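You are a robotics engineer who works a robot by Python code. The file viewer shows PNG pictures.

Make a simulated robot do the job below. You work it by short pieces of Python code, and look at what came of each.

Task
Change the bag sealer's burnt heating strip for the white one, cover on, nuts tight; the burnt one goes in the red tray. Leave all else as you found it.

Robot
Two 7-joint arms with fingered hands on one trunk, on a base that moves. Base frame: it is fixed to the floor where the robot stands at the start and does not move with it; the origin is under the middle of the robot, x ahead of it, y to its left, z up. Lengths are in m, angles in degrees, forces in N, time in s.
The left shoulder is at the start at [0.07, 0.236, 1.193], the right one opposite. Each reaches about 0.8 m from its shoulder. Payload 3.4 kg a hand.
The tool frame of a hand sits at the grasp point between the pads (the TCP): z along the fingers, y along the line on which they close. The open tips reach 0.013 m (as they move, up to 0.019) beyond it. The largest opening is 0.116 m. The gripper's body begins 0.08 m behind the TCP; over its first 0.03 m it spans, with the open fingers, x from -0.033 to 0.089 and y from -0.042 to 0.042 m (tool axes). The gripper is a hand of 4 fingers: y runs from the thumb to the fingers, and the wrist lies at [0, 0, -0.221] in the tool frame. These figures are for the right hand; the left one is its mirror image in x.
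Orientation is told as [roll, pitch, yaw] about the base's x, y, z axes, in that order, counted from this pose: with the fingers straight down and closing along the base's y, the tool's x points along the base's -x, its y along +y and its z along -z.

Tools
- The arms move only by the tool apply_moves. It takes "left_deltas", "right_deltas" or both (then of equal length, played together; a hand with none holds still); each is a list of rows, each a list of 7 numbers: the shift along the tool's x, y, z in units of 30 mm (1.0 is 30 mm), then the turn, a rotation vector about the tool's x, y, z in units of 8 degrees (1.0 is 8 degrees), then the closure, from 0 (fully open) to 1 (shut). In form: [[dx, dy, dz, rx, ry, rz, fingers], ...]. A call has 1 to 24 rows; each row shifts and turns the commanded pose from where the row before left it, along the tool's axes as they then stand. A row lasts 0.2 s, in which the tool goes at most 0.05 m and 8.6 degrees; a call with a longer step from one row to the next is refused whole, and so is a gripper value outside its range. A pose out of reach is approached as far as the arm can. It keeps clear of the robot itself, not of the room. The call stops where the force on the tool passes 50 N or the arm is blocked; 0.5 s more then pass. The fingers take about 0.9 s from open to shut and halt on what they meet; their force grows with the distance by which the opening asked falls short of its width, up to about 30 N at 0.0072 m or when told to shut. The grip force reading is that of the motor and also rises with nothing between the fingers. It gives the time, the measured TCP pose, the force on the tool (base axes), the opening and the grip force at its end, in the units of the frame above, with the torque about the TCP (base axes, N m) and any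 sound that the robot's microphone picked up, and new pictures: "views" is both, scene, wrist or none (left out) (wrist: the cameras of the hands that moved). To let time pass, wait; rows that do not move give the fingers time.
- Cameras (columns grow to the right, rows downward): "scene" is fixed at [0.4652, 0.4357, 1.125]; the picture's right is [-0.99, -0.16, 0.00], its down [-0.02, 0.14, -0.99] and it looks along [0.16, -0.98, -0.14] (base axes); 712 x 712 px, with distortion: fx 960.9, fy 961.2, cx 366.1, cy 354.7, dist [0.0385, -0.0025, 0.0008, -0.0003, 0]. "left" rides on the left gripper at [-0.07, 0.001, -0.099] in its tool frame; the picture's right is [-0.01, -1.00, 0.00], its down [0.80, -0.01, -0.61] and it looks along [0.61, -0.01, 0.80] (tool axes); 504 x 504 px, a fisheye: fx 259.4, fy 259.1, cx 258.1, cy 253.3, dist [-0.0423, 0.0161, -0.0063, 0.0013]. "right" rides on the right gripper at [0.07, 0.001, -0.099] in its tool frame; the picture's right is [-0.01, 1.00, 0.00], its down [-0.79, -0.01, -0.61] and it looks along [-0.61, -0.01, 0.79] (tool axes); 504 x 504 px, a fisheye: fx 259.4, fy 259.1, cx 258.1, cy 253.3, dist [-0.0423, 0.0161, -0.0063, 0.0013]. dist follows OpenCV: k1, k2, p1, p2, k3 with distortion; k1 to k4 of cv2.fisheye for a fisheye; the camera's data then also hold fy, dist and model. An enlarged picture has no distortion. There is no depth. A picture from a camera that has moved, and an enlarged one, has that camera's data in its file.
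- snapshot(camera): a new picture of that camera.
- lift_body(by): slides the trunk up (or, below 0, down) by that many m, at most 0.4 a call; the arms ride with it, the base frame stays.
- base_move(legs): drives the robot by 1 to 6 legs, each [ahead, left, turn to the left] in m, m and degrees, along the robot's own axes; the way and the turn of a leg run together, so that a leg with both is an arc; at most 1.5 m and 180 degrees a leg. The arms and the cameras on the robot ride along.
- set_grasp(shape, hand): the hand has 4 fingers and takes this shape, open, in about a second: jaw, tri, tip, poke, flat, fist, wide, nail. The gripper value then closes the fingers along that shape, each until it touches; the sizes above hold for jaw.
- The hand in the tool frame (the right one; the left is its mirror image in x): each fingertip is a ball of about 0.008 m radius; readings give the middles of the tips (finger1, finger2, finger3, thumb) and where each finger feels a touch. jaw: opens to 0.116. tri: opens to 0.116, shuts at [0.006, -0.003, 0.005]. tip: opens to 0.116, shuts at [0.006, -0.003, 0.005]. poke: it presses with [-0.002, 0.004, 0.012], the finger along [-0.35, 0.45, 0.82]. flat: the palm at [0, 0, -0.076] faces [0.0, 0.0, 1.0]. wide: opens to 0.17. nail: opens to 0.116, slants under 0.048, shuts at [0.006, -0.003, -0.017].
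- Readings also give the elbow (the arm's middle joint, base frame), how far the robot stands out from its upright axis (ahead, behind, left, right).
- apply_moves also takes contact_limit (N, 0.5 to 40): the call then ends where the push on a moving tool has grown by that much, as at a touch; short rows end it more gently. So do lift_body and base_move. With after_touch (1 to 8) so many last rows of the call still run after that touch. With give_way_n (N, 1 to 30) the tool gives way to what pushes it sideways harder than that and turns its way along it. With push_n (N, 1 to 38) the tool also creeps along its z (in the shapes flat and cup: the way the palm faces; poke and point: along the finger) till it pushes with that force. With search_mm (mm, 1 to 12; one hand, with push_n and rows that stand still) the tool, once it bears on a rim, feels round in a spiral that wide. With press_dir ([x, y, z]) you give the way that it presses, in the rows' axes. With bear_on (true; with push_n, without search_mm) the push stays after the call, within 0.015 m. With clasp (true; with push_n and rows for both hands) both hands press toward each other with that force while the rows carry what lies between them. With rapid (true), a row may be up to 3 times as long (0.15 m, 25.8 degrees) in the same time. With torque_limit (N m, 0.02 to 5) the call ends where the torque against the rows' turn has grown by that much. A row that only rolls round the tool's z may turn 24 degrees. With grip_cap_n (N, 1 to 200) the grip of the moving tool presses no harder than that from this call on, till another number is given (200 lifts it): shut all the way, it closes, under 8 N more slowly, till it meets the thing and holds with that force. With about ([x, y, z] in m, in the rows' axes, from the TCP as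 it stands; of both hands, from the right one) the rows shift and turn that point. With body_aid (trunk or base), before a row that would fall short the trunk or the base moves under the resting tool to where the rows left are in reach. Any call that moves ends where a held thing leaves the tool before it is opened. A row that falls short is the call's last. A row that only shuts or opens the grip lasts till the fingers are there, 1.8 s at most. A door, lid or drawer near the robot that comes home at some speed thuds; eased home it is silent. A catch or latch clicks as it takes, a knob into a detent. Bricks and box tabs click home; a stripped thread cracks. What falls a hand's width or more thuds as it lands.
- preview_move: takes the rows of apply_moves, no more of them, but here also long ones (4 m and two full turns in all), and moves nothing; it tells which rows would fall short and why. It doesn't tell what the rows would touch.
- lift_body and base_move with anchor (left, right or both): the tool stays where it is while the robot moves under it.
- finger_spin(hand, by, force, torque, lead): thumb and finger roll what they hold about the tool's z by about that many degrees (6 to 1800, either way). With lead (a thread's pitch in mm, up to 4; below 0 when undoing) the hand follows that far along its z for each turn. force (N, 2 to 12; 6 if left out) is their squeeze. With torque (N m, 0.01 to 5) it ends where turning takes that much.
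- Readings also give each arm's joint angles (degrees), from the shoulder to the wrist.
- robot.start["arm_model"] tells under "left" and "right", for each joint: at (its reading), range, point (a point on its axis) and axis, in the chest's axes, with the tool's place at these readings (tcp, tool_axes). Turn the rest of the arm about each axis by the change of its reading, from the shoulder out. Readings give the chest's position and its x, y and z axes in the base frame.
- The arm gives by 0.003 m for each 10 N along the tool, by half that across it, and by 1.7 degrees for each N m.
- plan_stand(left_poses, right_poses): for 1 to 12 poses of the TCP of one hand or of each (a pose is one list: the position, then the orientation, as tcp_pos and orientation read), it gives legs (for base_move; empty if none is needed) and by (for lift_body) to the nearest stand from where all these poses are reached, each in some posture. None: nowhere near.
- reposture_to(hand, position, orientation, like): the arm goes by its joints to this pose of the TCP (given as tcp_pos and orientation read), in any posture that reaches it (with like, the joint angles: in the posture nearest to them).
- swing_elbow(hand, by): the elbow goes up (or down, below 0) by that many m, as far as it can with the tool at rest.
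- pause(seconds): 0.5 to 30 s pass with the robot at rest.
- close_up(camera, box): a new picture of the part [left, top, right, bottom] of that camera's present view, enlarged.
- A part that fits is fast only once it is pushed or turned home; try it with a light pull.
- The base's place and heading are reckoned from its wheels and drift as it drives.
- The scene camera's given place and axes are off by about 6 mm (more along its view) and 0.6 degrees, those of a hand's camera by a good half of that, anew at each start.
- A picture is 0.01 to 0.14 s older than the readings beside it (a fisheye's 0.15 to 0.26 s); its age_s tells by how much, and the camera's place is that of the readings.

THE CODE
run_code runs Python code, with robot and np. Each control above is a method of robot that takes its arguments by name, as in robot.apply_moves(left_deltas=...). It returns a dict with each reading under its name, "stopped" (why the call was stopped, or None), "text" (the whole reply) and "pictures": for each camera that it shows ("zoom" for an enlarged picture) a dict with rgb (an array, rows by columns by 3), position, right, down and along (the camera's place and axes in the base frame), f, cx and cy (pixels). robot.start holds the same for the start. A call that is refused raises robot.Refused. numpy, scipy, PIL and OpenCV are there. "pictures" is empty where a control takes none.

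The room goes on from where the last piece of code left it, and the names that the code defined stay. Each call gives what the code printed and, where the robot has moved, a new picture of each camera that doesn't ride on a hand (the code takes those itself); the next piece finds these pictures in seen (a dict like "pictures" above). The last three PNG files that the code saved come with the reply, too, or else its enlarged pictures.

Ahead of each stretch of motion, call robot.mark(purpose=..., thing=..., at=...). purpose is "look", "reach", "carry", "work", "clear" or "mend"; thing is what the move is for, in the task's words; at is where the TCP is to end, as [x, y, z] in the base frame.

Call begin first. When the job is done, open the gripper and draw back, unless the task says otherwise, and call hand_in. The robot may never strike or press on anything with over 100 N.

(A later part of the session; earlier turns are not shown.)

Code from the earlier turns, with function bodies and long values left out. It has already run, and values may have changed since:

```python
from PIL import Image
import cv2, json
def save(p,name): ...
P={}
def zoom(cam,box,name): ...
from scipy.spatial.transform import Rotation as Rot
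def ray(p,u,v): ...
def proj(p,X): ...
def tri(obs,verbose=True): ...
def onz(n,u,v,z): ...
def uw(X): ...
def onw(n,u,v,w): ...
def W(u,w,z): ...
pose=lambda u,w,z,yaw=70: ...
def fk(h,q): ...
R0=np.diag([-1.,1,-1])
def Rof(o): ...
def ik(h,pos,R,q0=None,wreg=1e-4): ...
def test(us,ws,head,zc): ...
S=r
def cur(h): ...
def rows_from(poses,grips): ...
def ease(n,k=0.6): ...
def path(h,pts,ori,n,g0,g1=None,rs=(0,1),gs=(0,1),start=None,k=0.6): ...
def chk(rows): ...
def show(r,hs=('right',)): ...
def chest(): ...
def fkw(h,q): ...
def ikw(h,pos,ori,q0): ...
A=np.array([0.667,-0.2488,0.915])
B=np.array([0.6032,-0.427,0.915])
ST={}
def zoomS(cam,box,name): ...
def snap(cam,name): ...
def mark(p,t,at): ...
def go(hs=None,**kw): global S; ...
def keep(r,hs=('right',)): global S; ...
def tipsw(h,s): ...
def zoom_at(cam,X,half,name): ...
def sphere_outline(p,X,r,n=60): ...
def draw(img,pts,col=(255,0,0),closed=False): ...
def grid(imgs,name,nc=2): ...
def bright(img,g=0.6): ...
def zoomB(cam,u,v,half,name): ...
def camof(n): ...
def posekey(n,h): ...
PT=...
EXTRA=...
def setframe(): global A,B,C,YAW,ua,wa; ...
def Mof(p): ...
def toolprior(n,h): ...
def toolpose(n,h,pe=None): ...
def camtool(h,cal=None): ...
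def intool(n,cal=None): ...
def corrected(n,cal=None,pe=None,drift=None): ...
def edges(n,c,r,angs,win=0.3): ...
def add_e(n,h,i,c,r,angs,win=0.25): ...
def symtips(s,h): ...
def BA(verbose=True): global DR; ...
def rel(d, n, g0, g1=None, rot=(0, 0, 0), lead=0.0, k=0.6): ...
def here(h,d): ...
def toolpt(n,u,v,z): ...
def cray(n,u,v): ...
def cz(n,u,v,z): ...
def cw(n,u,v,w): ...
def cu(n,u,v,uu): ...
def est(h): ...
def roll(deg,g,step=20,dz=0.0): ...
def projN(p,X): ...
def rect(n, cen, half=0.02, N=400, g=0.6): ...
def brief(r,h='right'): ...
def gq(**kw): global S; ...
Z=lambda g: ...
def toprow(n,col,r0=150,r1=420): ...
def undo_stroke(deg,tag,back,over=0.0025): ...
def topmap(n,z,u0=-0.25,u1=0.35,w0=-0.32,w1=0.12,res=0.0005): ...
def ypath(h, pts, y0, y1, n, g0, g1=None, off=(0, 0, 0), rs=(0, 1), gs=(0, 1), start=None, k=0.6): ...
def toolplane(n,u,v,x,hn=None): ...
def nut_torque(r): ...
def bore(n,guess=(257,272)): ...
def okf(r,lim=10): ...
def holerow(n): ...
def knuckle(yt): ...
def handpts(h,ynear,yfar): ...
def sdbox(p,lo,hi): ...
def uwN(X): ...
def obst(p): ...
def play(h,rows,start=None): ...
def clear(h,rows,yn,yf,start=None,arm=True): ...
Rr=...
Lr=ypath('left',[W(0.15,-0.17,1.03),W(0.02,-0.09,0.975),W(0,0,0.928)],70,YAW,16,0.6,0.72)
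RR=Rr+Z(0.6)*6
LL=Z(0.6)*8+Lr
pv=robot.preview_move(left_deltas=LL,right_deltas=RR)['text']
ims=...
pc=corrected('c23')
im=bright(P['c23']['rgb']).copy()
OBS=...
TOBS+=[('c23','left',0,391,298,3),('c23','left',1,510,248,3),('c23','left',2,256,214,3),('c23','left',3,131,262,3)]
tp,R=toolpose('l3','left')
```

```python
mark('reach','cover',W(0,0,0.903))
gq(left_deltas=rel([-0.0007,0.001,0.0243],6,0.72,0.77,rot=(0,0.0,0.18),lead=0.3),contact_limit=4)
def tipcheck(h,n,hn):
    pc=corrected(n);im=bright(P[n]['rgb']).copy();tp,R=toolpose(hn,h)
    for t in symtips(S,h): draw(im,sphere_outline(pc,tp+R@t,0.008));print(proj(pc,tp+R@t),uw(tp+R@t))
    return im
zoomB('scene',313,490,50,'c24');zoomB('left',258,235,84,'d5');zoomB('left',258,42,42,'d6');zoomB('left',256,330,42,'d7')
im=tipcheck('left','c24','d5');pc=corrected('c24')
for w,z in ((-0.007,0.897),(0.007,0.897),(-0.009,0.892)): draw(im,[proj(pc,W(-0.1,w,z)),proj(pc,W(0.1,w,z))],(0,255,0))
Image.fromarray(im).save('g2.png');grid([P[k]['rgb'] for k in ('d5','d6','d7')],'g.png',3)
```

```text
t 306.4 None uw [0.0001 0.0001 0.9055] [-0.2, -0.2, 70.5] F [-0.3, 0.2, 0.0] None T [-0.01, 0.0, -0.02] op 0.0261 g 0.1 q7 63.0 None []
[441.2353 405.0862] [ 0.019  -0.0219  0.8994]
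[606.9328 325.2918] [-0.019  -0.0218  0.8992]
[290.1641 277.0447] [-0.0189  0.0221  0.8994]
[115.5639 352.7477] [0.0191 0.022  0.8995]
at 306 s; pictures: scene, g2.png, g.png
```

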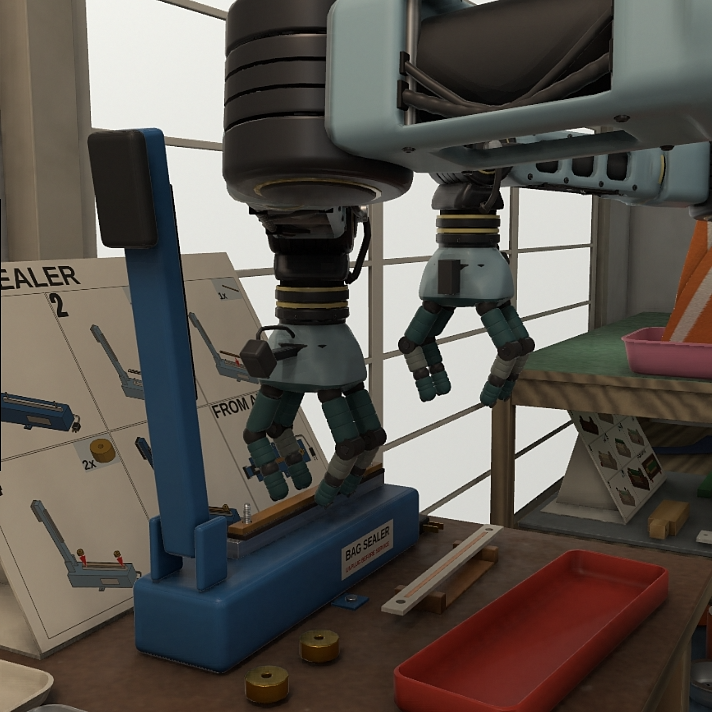

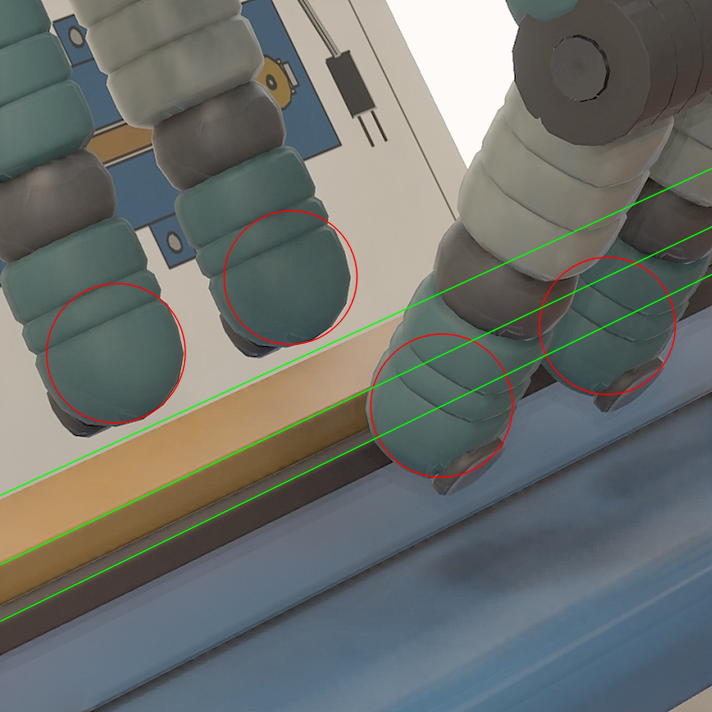

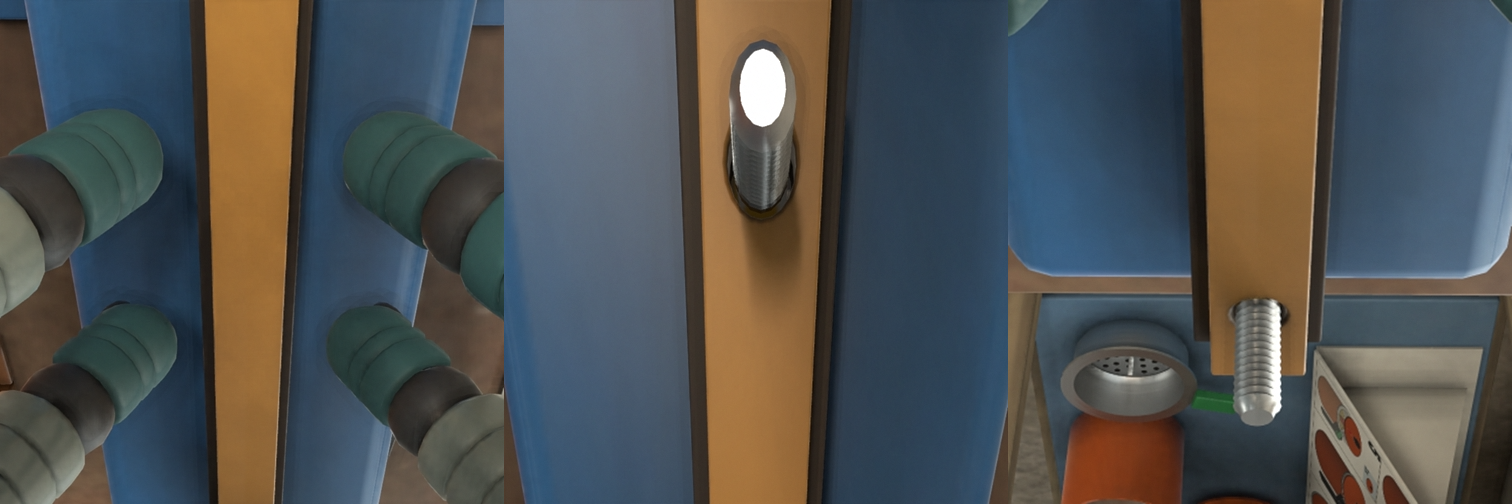

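```python
go(left_deltas=rel([0,0.0003,0.0012],2,0.77,0.83)+Z(1.0),grip_cap_n=12)
zoomB('scene',313,490,50,'c25');zoomB('left',258,235,84,'d5');zoomB('left',258,42,42,'d6');zoomB('left',256,330,42,'d7')
im=tipcheck('left','c25','d5');pc=corrected('c25')
for w,z in ((-0.007,0.897),(0.007,0.897),(-0.009,0.892)): draw(im,[proj(pc,W(-0.1,w,z)),proj(pc,W(0.1,w,z))],(0,255,0))
Image.fromarray(im).save('g2.png');grid([P[k]['rgb'] for k in ('d5','d6','d7')],'g.png',3)
```

```text
t 308.1 stopped None
left [0.6299, -0.335, 0.9034] [-0.2, -0.2, 70.5] uw [-0.0002 -0.      0.9034] F [1.4, 0.1, 2.1] T [0.0, -0.07, -0.02] open 0.0084 grip 12.1
  tips [[-0.0194, 0.0117, 0.0049], [0.0187, 0.012, 0.0044], [0.0191, -0.0112, 0.0043], [-0.0183, -0.0109, 0.0038]] q [87.1, 2.0, -99.0, 64.6, -89.1, 80.6, 63.2] elbow [ 0.2557 -0.1639  1.1772]
  | left_touch: [[-0.019, 0.0078, 0.0061], [0.0194, 0.0068, 0.0063], [0.0192, -0.0062, 0.0057], [-0.019, -0.005, 0.0057]]
  | left joints allow a turn about the tool's z of: [230.0, -110.0]
[368.2831 401.4633] [ 0.0183 -0.0118  0.8982]
[535.9115 321.9982] [-0.0197 -0.0117  0.8981]
[370.7564 296.5884] [-0.0197  0.0112  0.8982]
[198.4915 373.9018] [0.0183 0.0111 0.8983]
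at 308 s; pictures: scene, g2.png, g.png
```

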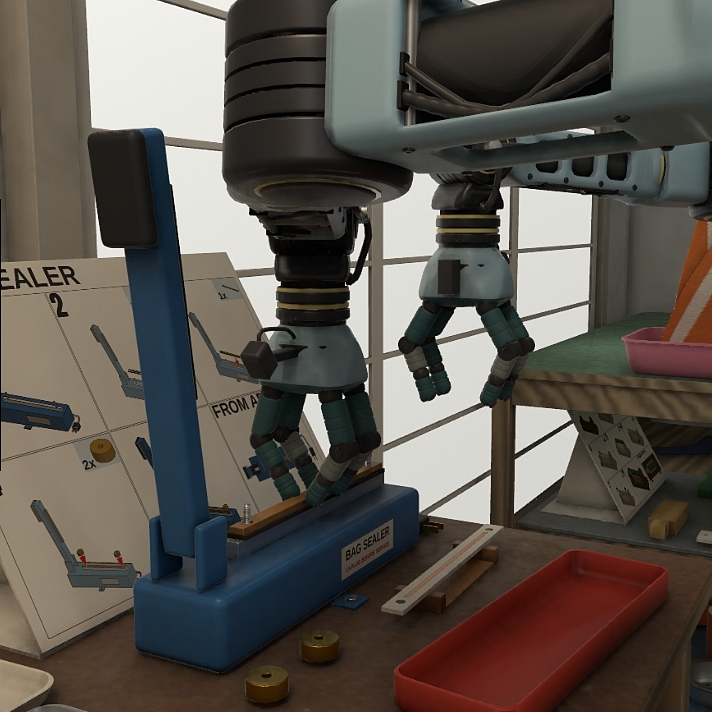

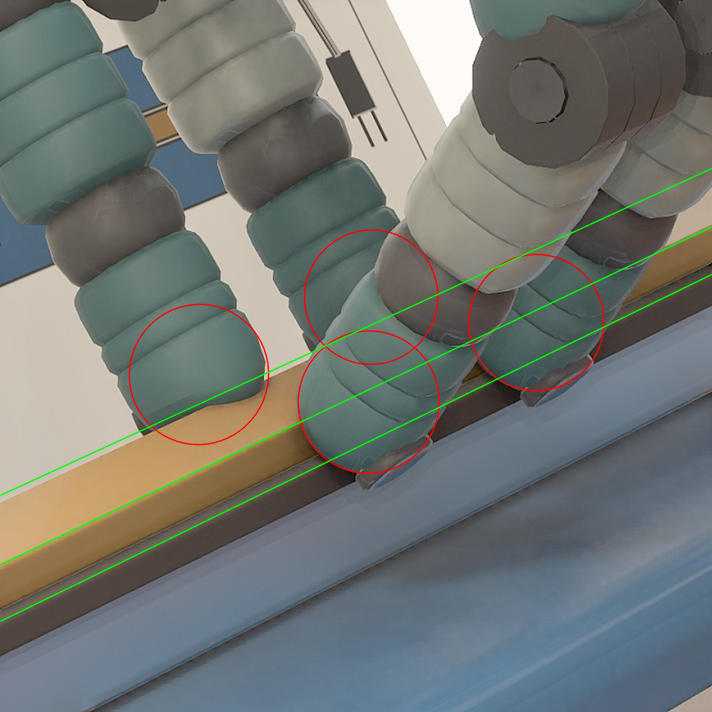

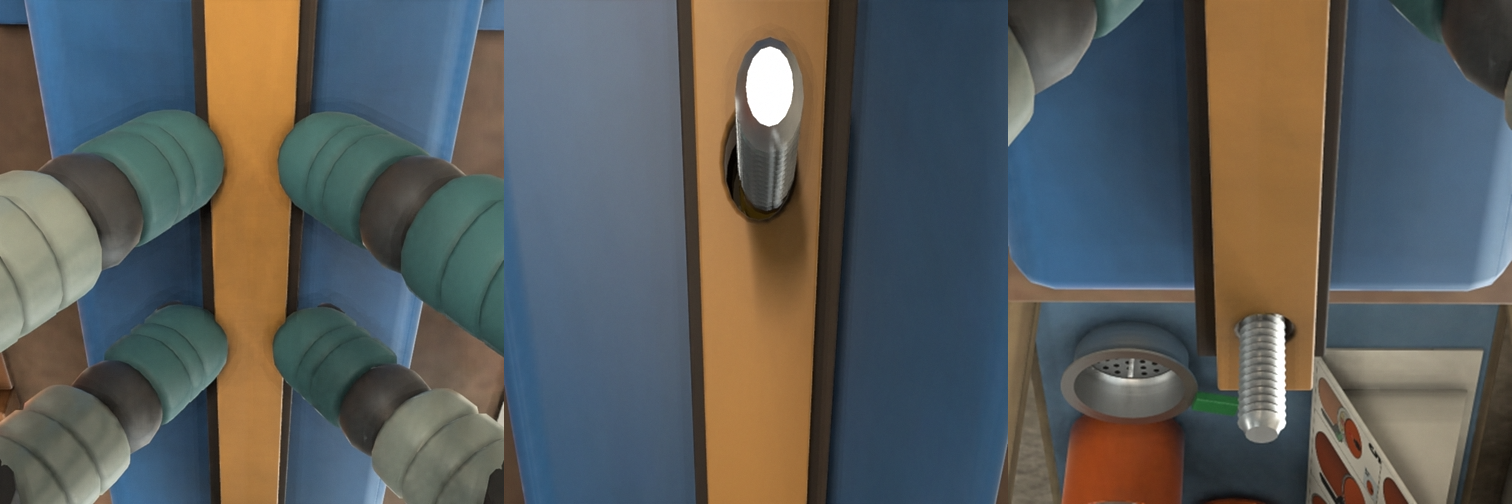

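```python
COVER_GRIP=dict(S)
for a,b in (('d5','d5g'),('d6','d6g'),('d7','d7g')): P[b]=P[a];ST[b]=ST[a]
mark('carry','cover',W(0,0,0.927))
rows=rel([0,0,-0.024],6,1.0,rot=(0,0,0.3),lead=0.7)
go(left_deltas=rows,contact_limit=5)
zoomB('scene',310,470,90,'c26');zoomB('left',258,235,84,'d8');zoomB('left',258,42,42,'d9');zoomB('left',256,330,42,'d10')
save(P['c26'],'g2.png');grid([P[k]['rgb'] for k in ('d8','d9','d10')],'g.png',3)
```

```text
t 309.1 stopped stopped in row 3 (left hand): the force on the tool changed by as much as was asked; the commanded pose now lies on the row's line, as far along as the tool got
left [0.6297, -0.3348, 0.9062] [-0.2, -0.3, 70.0] uw [-0.0001 -0.0003  0.9062] F [0.6, -0.7, 6.4] T [-0.02, 0.02, 0.05] open 0.0056 grip 9.5
  tips [[-0.0194, 0.0065, 0.0034], [0.0192, 0.0064, 0.0018], [0.0181, -0.0067, 0.0035], [-0.0191, -0.0069, 0.0027]] q [87.4, 2.0, -98.8, 64.5, -88.9, 80.9, 62.6] elbow [ 0.2555 -0.1647  1.1751]
  | left joints allow a turn about the tool's z of: [230.0, -110.0]
  | stopped in row 3 (left hand): the force on the tool changed by as much as was asked; the commanded pose now lies on the row's line, as far along as the tool got
at 309 s; pictures: scene, g2.png, g.png
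```

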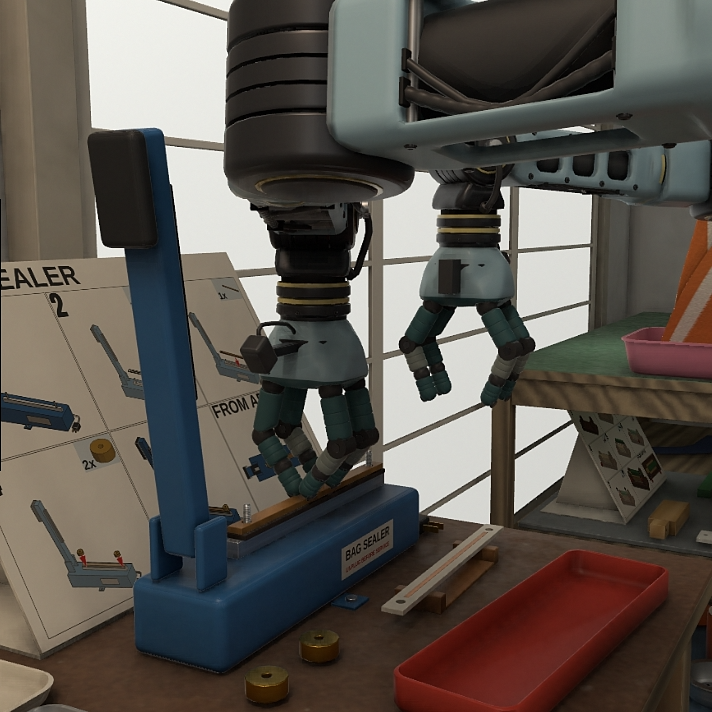

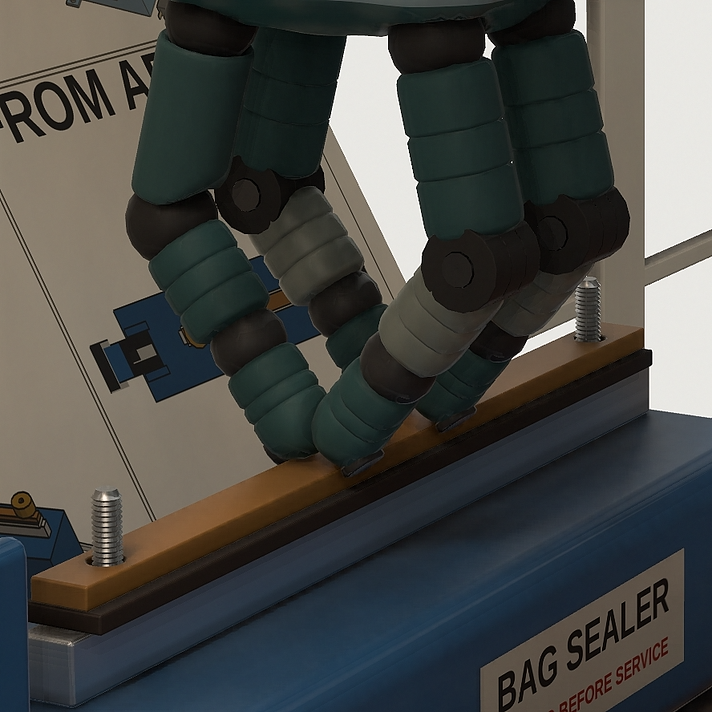

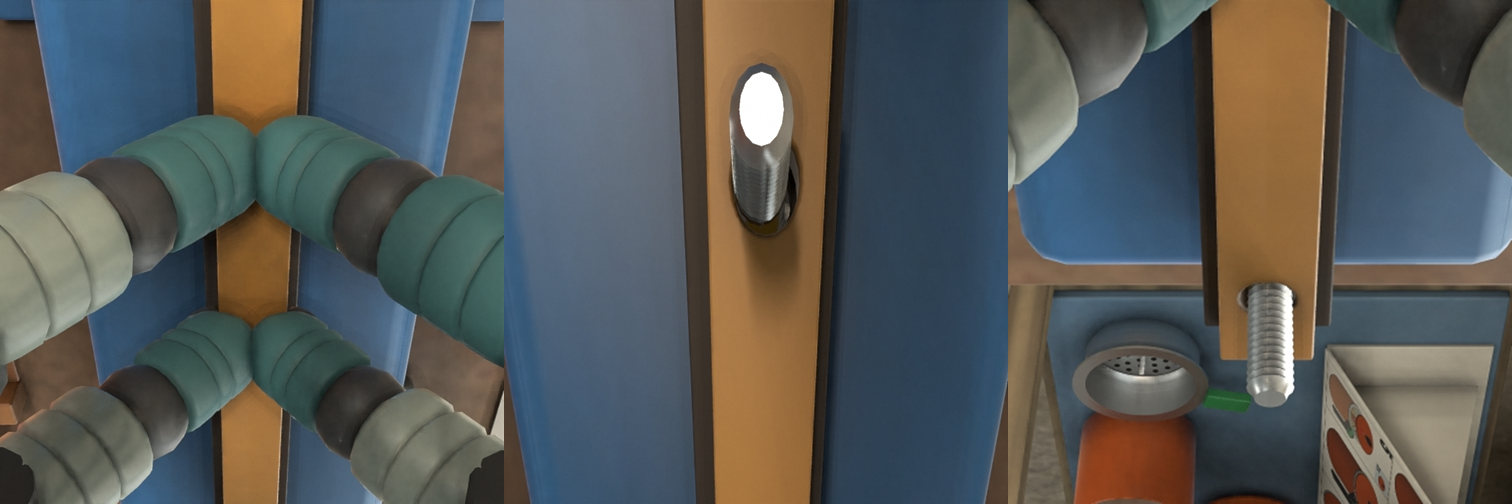

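```python
mark('mend','cover',W(0,0,0.9013))
gq(left_deltas=[[0,0,-0.001/0.03,0,0,0,0.88],[0,0,0,0,0,0,0.77]])
zoomB('left',258,235,84,'d5');zoomB('scene',313,490,50,'c27')
im=tipcheck('left','c27','d5');Image.fromarray(im).save('g2.png')
zoomB('left',258,42,42,'d6');zoomB('left',256,330,42,'d7');grid([P[k]['rgb'] for k in ('d5','d6','d7')],'g.png',3)
```

```text
t 310.4 None uw [ 0.001  -0.0001  0.9062] [-0.1, -0.3, 70.0] F [-0.7, 0.6, -0.1] None T [0.0, 0.0, 0.02] op 0.0272 g 0.1 q7 62.7 None []
[445.3161 390.1031] [ 0.0184 -0.0221  0.901 ]
[613.419  311.7217] [-0.0195 -0.0224  0.9008]
[300.3601 263.368 ] [-0.0199  0.0212  0.901 ]
[123.6827 337.6809] [0.0181 0.0215 0.9012]
at 310 s; pictures: scene, g2.png, g.png
```

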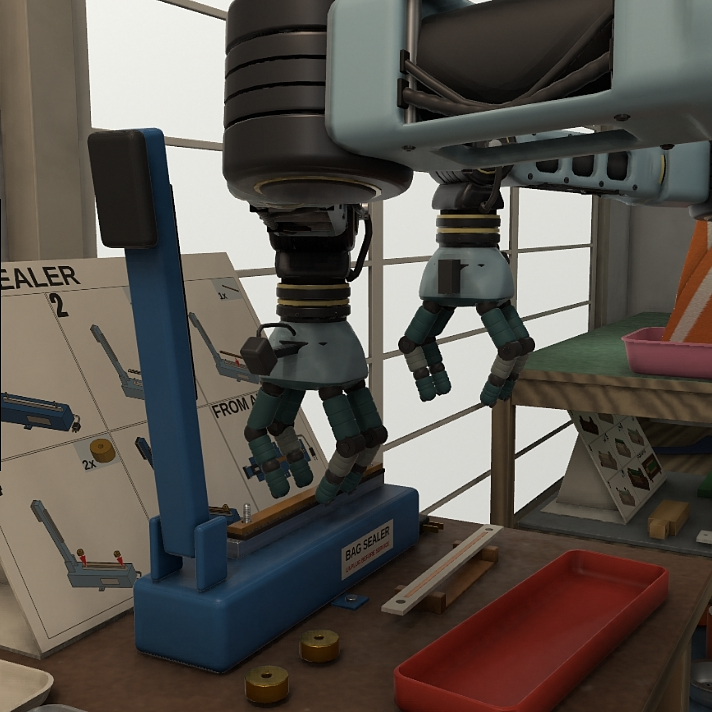

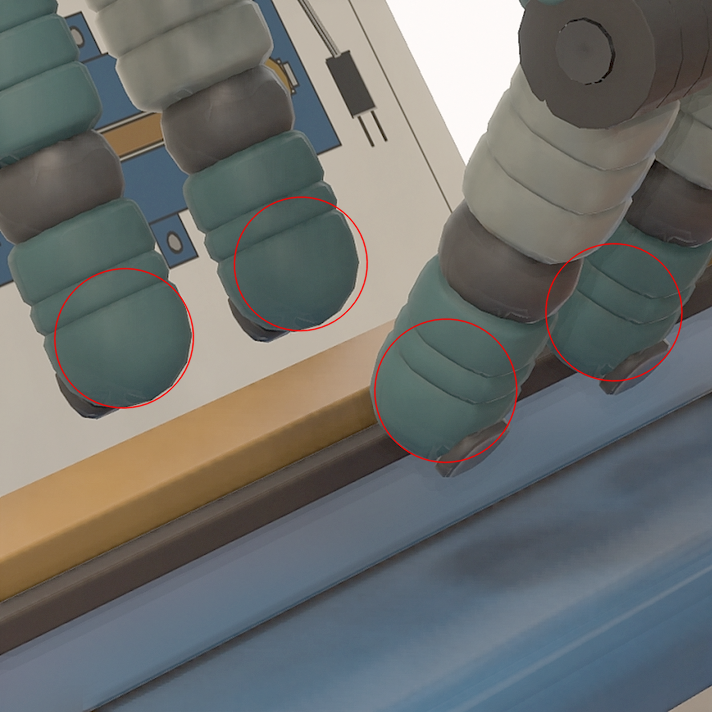

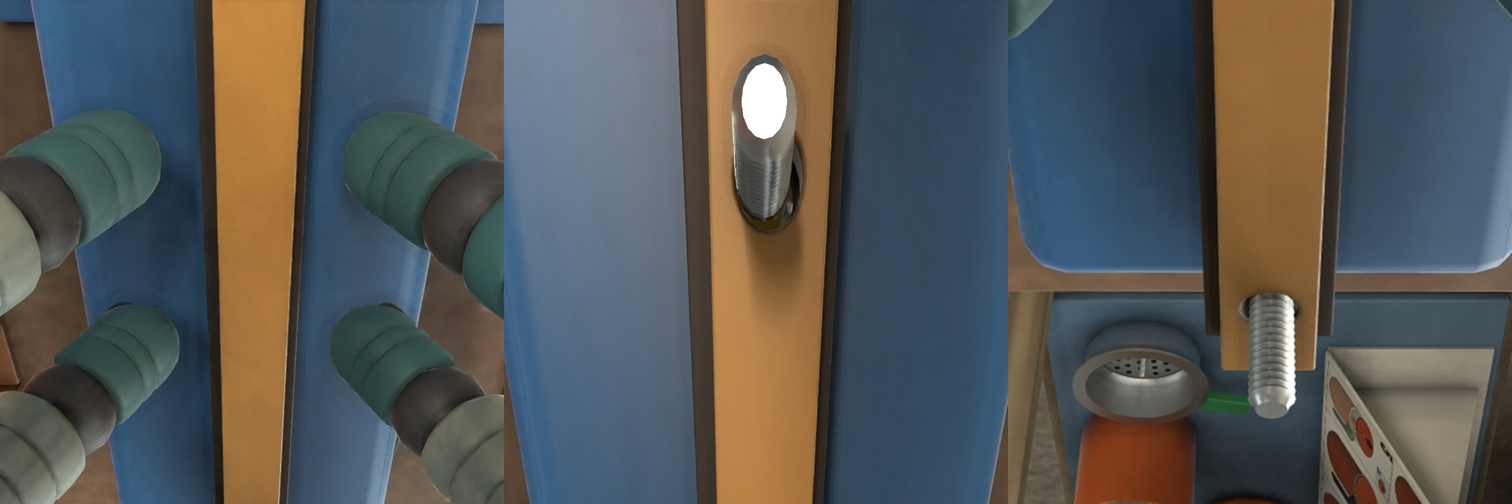

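```python
a=toolpt('d6',261,100,-0.005);b=toolpt('d7',264,408,-0.005);print(a,b)
ang=np.degrees(np.arctan2(b[1]-a[1],b[0]-a[0]));print(ang)
gq(left_deltas=rel([0,(a[1]+b[1])/2,0.0048],3,0.77,0.79,rot=(0,0,ang*0.7)),contact_limit=4)
zoomB('left',258,235,84,'d5');zoomB('scene',313,490,50,'c28')
im=tipcheck('left','c28','d5');Image.fromarray(im).save('g2.png')
zoomB('left',258,42,42,'d6');zoomB('left',256,330,42,'d7');grid([P[k]['rgb'] for k in ('d5','d6','d7')],'g.png',3)
```

```text
[-0.0952  0.0002 -0.005 ] [ 0.0957 -0.0009 -0.005 ]
-0.3348094344660318
t 311.6 None uw [-0.     -0.0001  0.9009] [-0.1, -0.3, 70.0] F [0.4, -0.4, 0.2] None T [0.02, 0.0, -0.02] op 0.0238 g 0.0 q7 62.6 None []
[437.7282 435.6759] [ 0.0184 -0.021   0.8956]
[605.7941 355.3018] [-0.0196 -0.0213  0.8954]
[309.8371 308.8312] [-0.0199  0.02    0.8955]
[133.6692 385.278 ] [0.0181 0.0202 0.8956]
at 312 s; pictures: scene, g2.png, g.png
```

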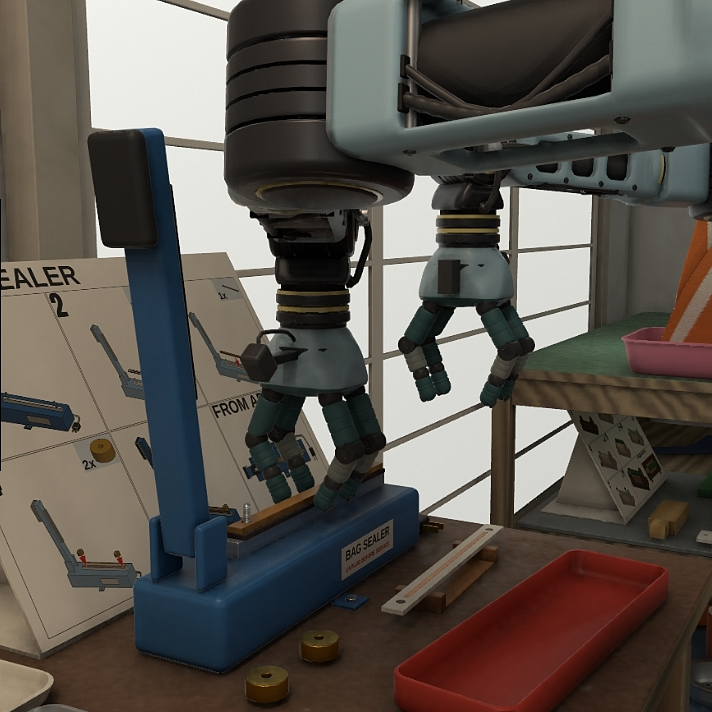

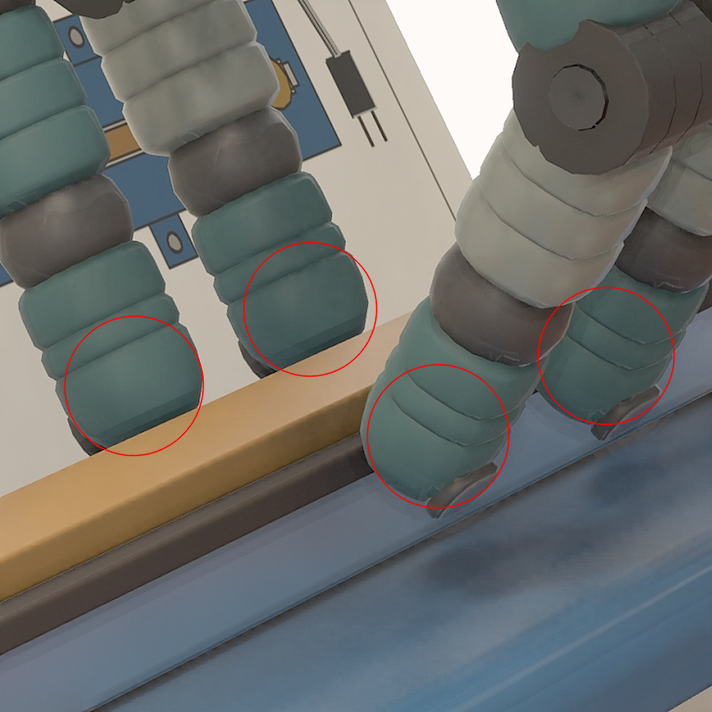

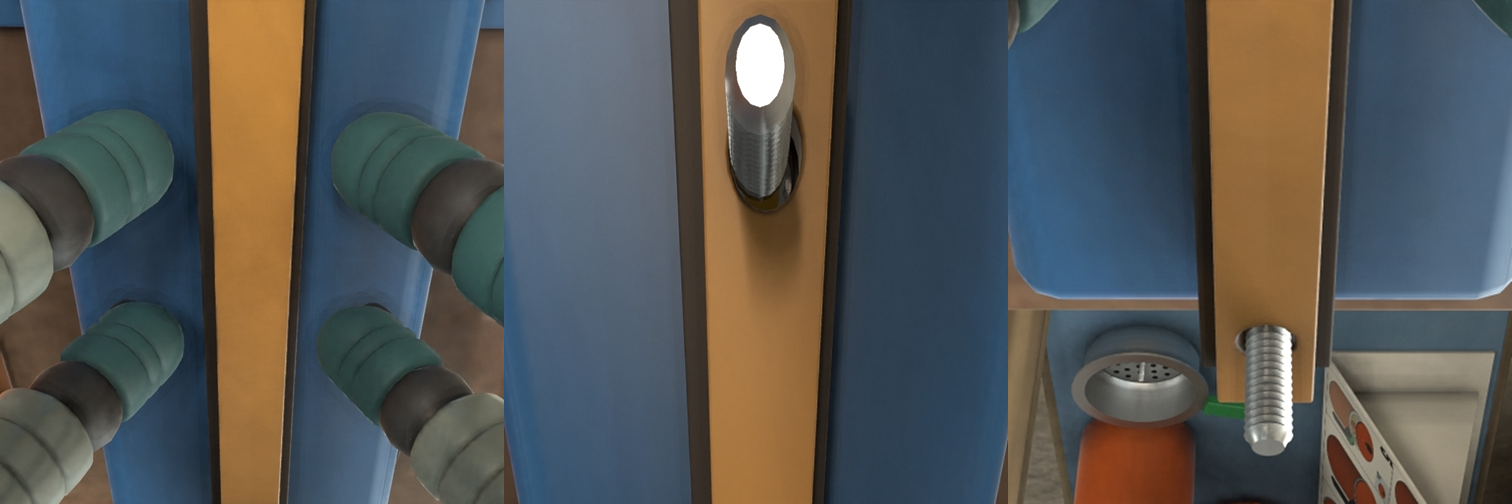

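```python
go(left_deltas=Z(0.84)+Z(1.0),grip_cap_n=10)
zoomB('scene',313,490,50,'c29');zoomB('left',258,235,84,'d5');zoomB('left',258,42,42,'d6');zoomB('left',256,330,42,'d7')
im=tipcheck('left','c29','d5');pc=corrected('c29')
for w,z in ((-0.007,0.897),(0.007,0.897),(-0.009,0.892)): draw(im,[proj(pc,W(-0.1,w,z)),proj(pc,W(0.1,w,z))],(0,255,0))
Image.fromarray(im).save('g2.png');grid([P[k]['rgb'] for k in ('d5','d6','d7')],'g.png',3)
```

```text
t 313.2 stopped None
left [0.6298, -0.3348, 0.9015] [-0.1, -0.3, 70.0] uw [-0.     -0.0002  0.9015] F [-0.1, -0.2, 1.7] T [-0.03, 0.02, -0.01] open 0.0101 grip 9.0
  tips [[-0.0192, 0.0125, 0.004], [0.0185, 0.012, 0.0036], [0.0193, -0.0123, 0.004], [-0.0183, -0.0119, 0.0041]] q [86.9, 1.8, -99.0, 64.2, -89.2, 80.5, 62.6] elbow [ 0.2537 -0.1654  1.1749]
  | left_mean force: [0.06, 0.1, 1.3]
  | left_touch: [[-0.0191, 0.0068, 0.0042], [0.0187, 0.0071, 0.0059], [0.0186, -0.0071, 0.0055], [-0.0185, -0.0082, 0.0042]]
  | right_mean force: [0.19, -0.09, -0.03]
  | left joints allow a turn about the tool's z of: [230.0, -110.0]
[373.3373 416.3057] [ 0.0181 -0.0124  0.8965]
[543.0422 337.3597] [-0.0199 -0.0126  0.8963]
[368.3451 310.1972] [-0.02    0.0117  0.8964]
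[193.8539 386.846 ] [0.018  0.012  0.8966]
at 313 s; pictures: scene, g2.png, g.png
```

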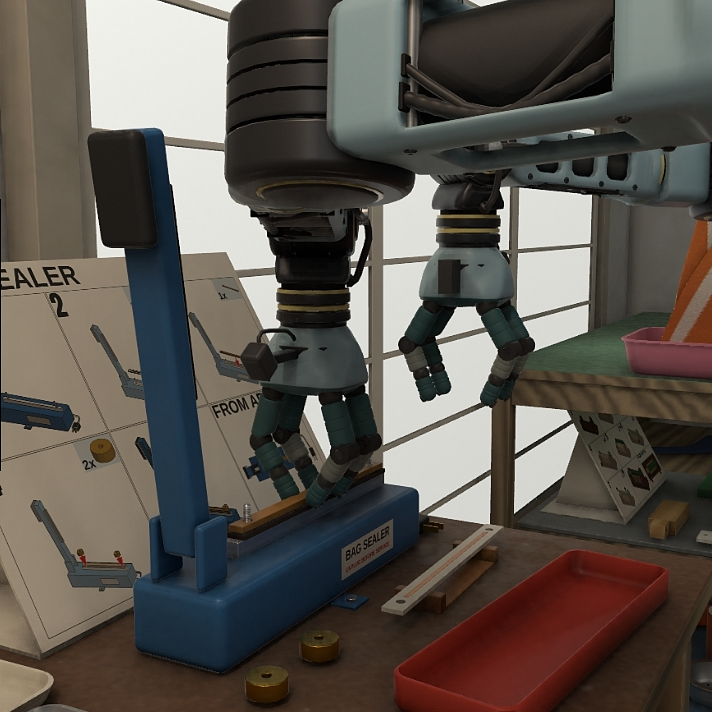

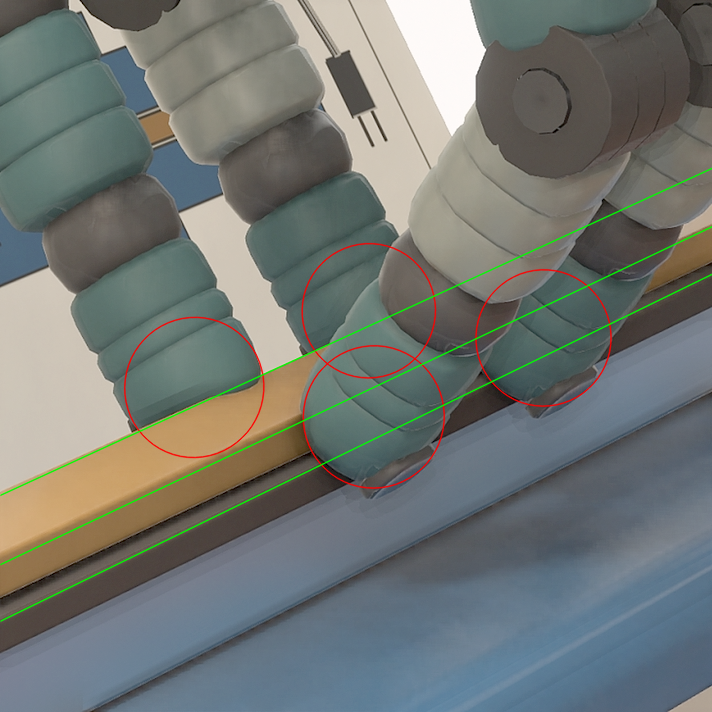

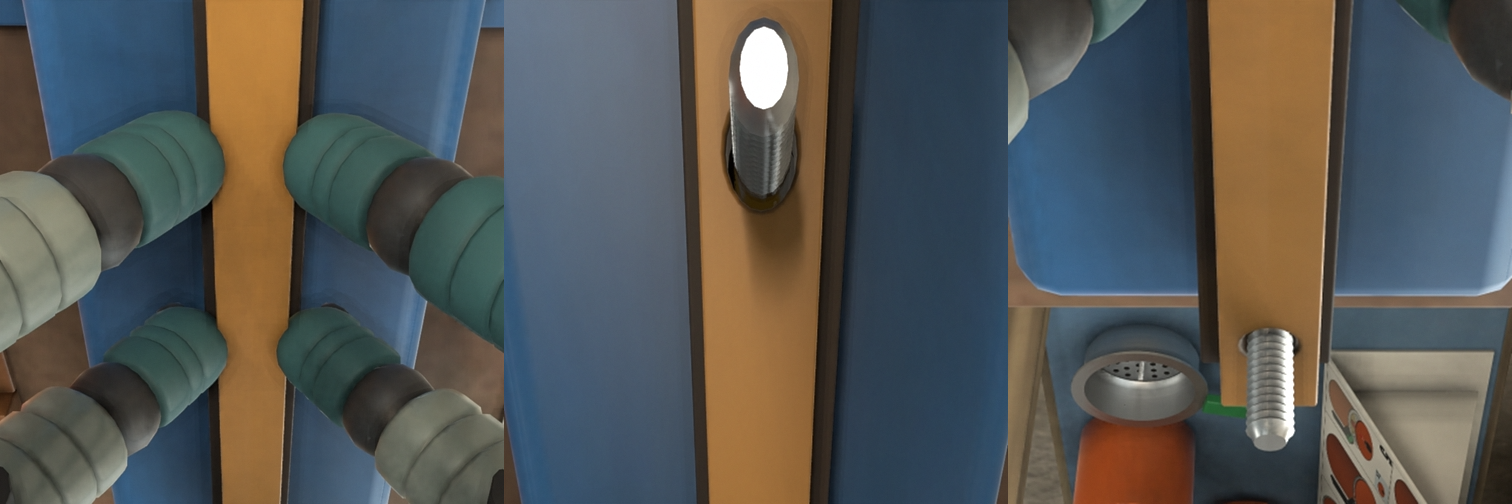

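```python
COVER_GRIP=dict(S)
for a,b in (('d5','d5g'),('d6','d6g'),('d7','d7g')): P[b]=P[a];ST[b]=ST[a]
mark('carry','cover',W(0,0,0.925))
go(left_deltas=rel([0,0,-0.006],3,1.0),contact_limit=6)
zoomB('scene',310,470,90,'c26');zoomB('left',258,235,84,'d8');zoomB('left',258,42,42,'d9');zoomB('left',256,330,42,'d10')
save(P['c26'],'g2.png');grid([P[k]['rgb'] for k in ('d8','d9','d10')],'g.png',3)
```

```text
t 314.4 stopped None
left [0.6303, -0.3353, 0.906] [-0.1, -0.3, 70.0] uw [-0.0003  0.0005  0.906 ] F [-0.7, 0.0, -0.7] T [0.0, -0.01, 0.0] open 0.0103 grip 9.4
  tips [[-0.0192, 0.0125, 0.004], [0.0185, 0.012, 0.0036], [0.0193, -0.0123, 0.004], [-0.0183, -0.0119, 0.0041]] q [87.3, 1.9, -98.8, 64.5, -89.0, 80.9, 62.6] elbow [ 0.2527 -0.1648  1.1767]
  | left_touch: [[-0.0193, 0.0075, 0.0048], [0.0194, 0.0054, 0.0034], [0.0188, -0.0077, 0.0043], [-0.0188, -0.0062, 0.004]]
  | left joints allow a turn about the tool's z of: [230.0, -110.0]
at 314 s; pictures: scene, g2.png, g.png
```

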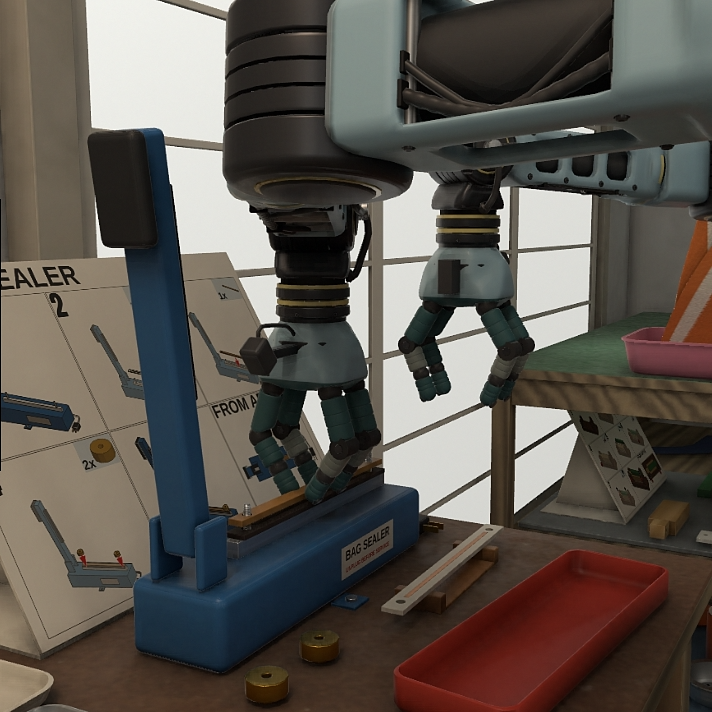

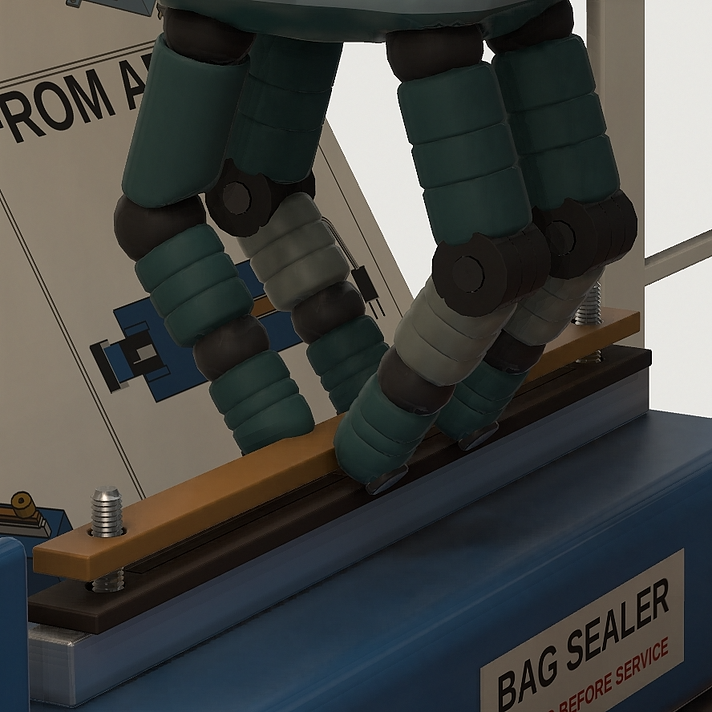

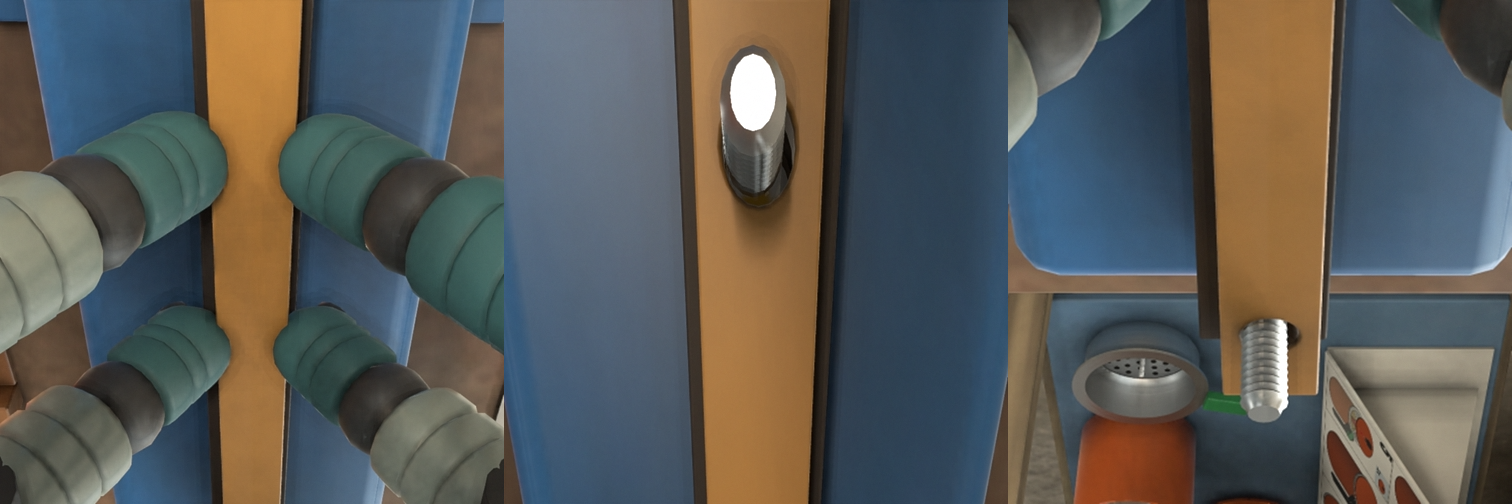

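```python
go(left_deltas=rel([0,0.0003,-0.019],5,1.0),contact_limit=6)
zoomB('scene',310,470,90,'c30');zoomB('left',258,235,84,'d11');zoomB('left',258,42,42,'d12');zoomB('left',256,330,42,'d13')
save(P['c30'],'g2.png');grid([P[k]['rgb'] for k in ('d11','d12','d13')],'g.png',3)
def shift(n1,n2,box):
    a=cv2.cvtColor(P[n1]['rgb'],cv2.COLOR_RGB2GRAY).astype(np.float32);b=cv2.cvtColor(P[n2]['rgb'],cv2.COLOR_RGB2GRAY).astype(np.float32)
    x0,y0,x1,y1=box;m=cv2.matchTemplate(b,a[y0:y1,x0:x1],cv2.TM_CCOEFF_NORMED);_,v,_,l=cv2.minMaxLoc(m);return l[0]-x0,l[1]-y0,round(v,3)
```

```text
t 316.1 stopped None
left [0.6309, -0.3343, 0.925] [-0.1, -0.3, 70.0] uw [0.0008 0.0007 0.925 ] F [0.5, 0.4, -0.4] T [0.0, 0.02, -0.02] open 0.0103 grip 9.7
  tips [[-0.0192, 0.0125, 0.004], [0.0185, 0.012, 0.0036], [0.0193, -0.0123, 0.004], [-0.0183, -0.0119, 0.0041]] q [89.1, 2.4, -97.7, 65.4, -88.0, 82.7, 62.9] elbow [ 0.2576 -0.1659  1.1841]
  | left_touch: [[-0.0187, 0.0071, 0.0043], [0.0196, 0.0061, 0.0039], [0.0189, -0.0072, 0.0035], [-0.0189, -0.006, 0.0043]]
  | left joints allow a turn about the tool's z of: [230.0, -110.0]
at 316 s; pictures: scene, g2.png, g.png
```

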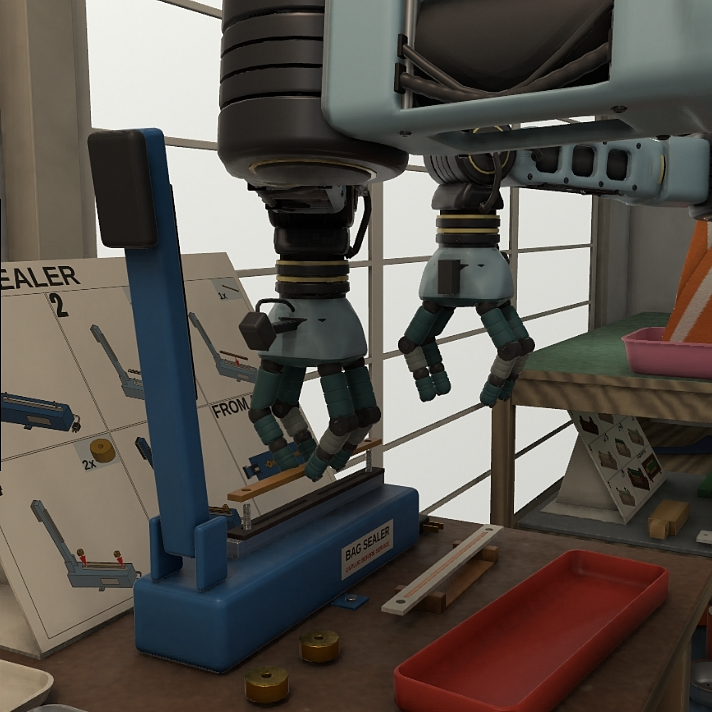

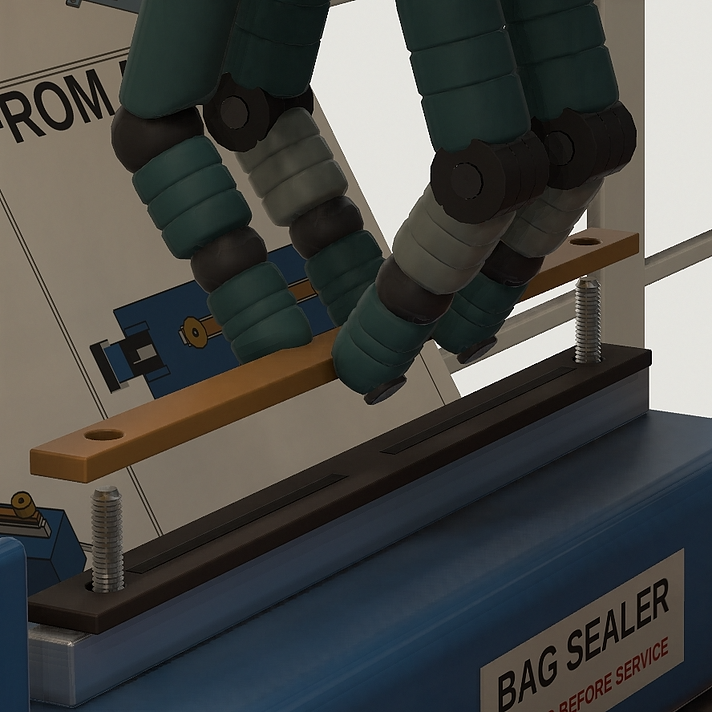

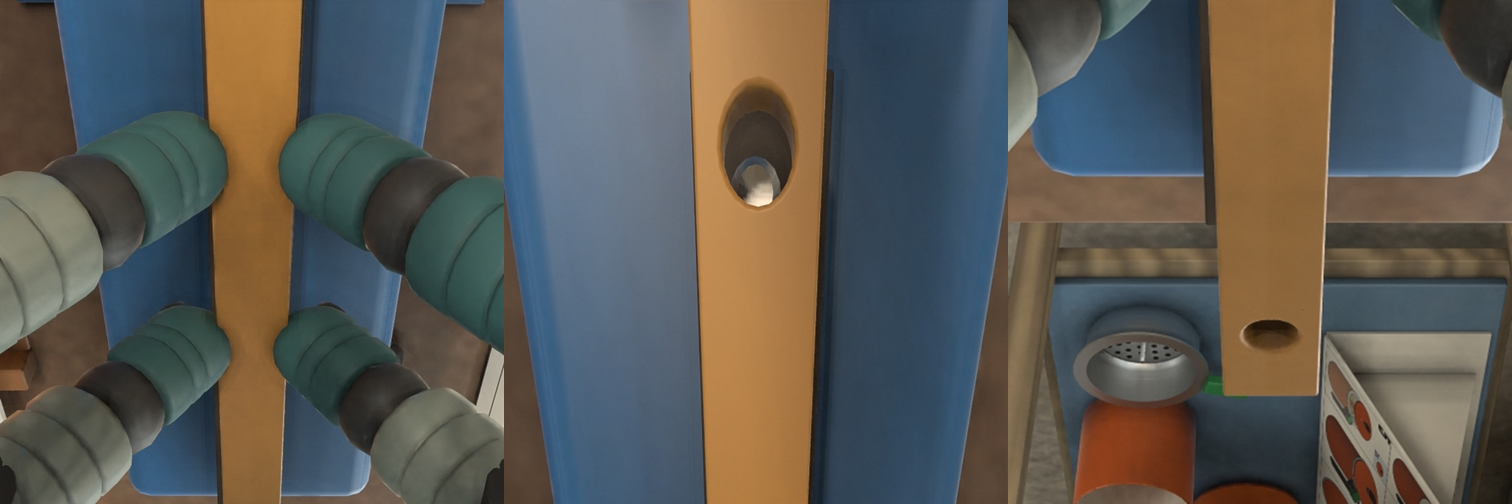

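```python
COVER_UP=dict(S)
Lr=ypath('left',[W(0.005,-0.06,0.955),W(0.12,-0.15,1.01),W(0.28,-0.15,1.05)],70,70,18,1.0)
Rr=ypath('right',[W(-0.08,-0.015,0.95),W(0,0,0.922)],70.5,YAW,12,0.6,0.72)
LL=Lr+Z(1.0)*2;RR=Z(0.6)*8+Rr
print(chk(Lr),clear('left',Lr,0.013,0.013))
m=1
for (pl,Rl),(pr,Rr_) in zip(play('left',LL),play('right',RR)):
    Xc=np.array([pl+Rl@[x,0,0.006] for x in np.linspace(-0.11,0.11,23)]);D=obst(uwN(Xc));Hr=handpts('right',0.03,0.03);Xr=pr+Hr[:,:3]@Rr_.T
    dd=(np.linalg.norm(Xc[:,None]-Xr[None],axis=-1)-Hr[:,3]).min();m=min(m,dd,D['lever'].min(),D['ears'].min())
print('cover clearance',m)
pv=robot.preview_move(left_deltas=LL,right_deltas=RR)['text'];print(pv)
if 'short' not in pv and m>0.02:
    mark('carry','cover',W(0.28,-0.15,1.05))
    go(left_deltas=LL,right_deltas=RR)
    ims=[zoomB('left',258,42,42,'d14')['rgb'],zoomB('left',256,330,42,'d15')['rgb'],zoomB('left',258,235,84,'d16')['rgb'],zoomB('right',250,42,42,'f1')['rgb'],zoomB('right',255,325,42,'f2')['rgb'],zoomB('right',252,230,84,'f3')['rgb']]
    grid(ims,'g.png',3);zoomB('scene',313,470,60,'c31');Image.fromarray(tipcheck('right','c31','f1')).save('g2.png')
```

```text
(18, np.float64(0.03032852427418253), np.float64(0.02343255364228855)) {'lever': (0.0496, 0), 'ears': (0.111, 0), 'body': (0.0344, 0), 'tray': (0.1284, 6), 'white': (0.0988, 2), 'parkB': (0.1255, 0), 'studs': (0.0639, 0), 'other': (0.0653, 3)}
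cover clearance 0.03717896874472774
every row is in reach
left fingertips at the last pose, as now bent (base frame): [[0.577, 0.002, 1.046], [0.564, -0.034, 1.046], [0.587, -0.042, 1.046], [0.6, -0.007, 1.046]]
right fingertips at the last pose, as now bent (base frame): [[0.595, -0.342, 0.919], [0.608, -0.306, 0.918], [0.666, -0.327, 0.918], [0.653, -0.363, 0.919]]
t 321.4 stopped None
left [0.582, -0.0194, 1.0502] [0.0, 0.0, 70.0] uw [ 0.2809 -0.1513  1.0502] F [0.0, 0.5, 0.2] T [0.03, 0.0, 0.02] open 0.0105 grip 10.8
  tips [[-0.0192, 0.0125, 0.004], [0.0185, 0.012, 0.0036], [0.0193, -0.0123, 0.004], [-0.0183, -0.0119, 0.0041]] q [101.1, 71.8, -85.4, 130.4, -77.6, 99.2, 59.7] elbow [ 0.525  -0.3279  1.2168]
right [0.6297, -0.3344, 0.9212] [-0.1, -0.1, 70.5] uw [ 0.0003 -0.0004  0.9212] F [0.1, 0.3, 0.9] T [-0.01, 0.0, 0.03] open 0.0329 grip 0.1
  tips [[0.0193, 0.0254, 0.0055], [-0.0194, 0.0243, 0.0052], [-0.0192, -0.0244, 0.0049], [0.0191, -0.0234, 0.0045]] q [78.5, 16.8, -83.2, 78.5, -101.6, 90.9, 60.4] elbow [-0.2526 -0.18    1.142 ]
  | left_touch: [[-0.0189, 0.0058, 0.0046], [0.0193, 0.0062, 0.0041], [0.0191, -0.0072, 0.004], [-0.0183, -0.0074, 0.0045]]
  | left joints allow a turn about the tool's z of: [230.0, -110.0]
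  | right joints allow a turn about the tool's z of: [110.0, -230.0]
[577.1079 334.6268] [-0.019  -0.0238  0.9161]
[439.0928 397.1653] [ 0.019  -0.0239  0.9161]
[136.9009 352.3846] [0.0192 0.0248 0.9162]
[283.2019 293.3794] [-0.0188  0.0249  0.9162]
at 321 s; pictures: scene, g.png, g2.png
```

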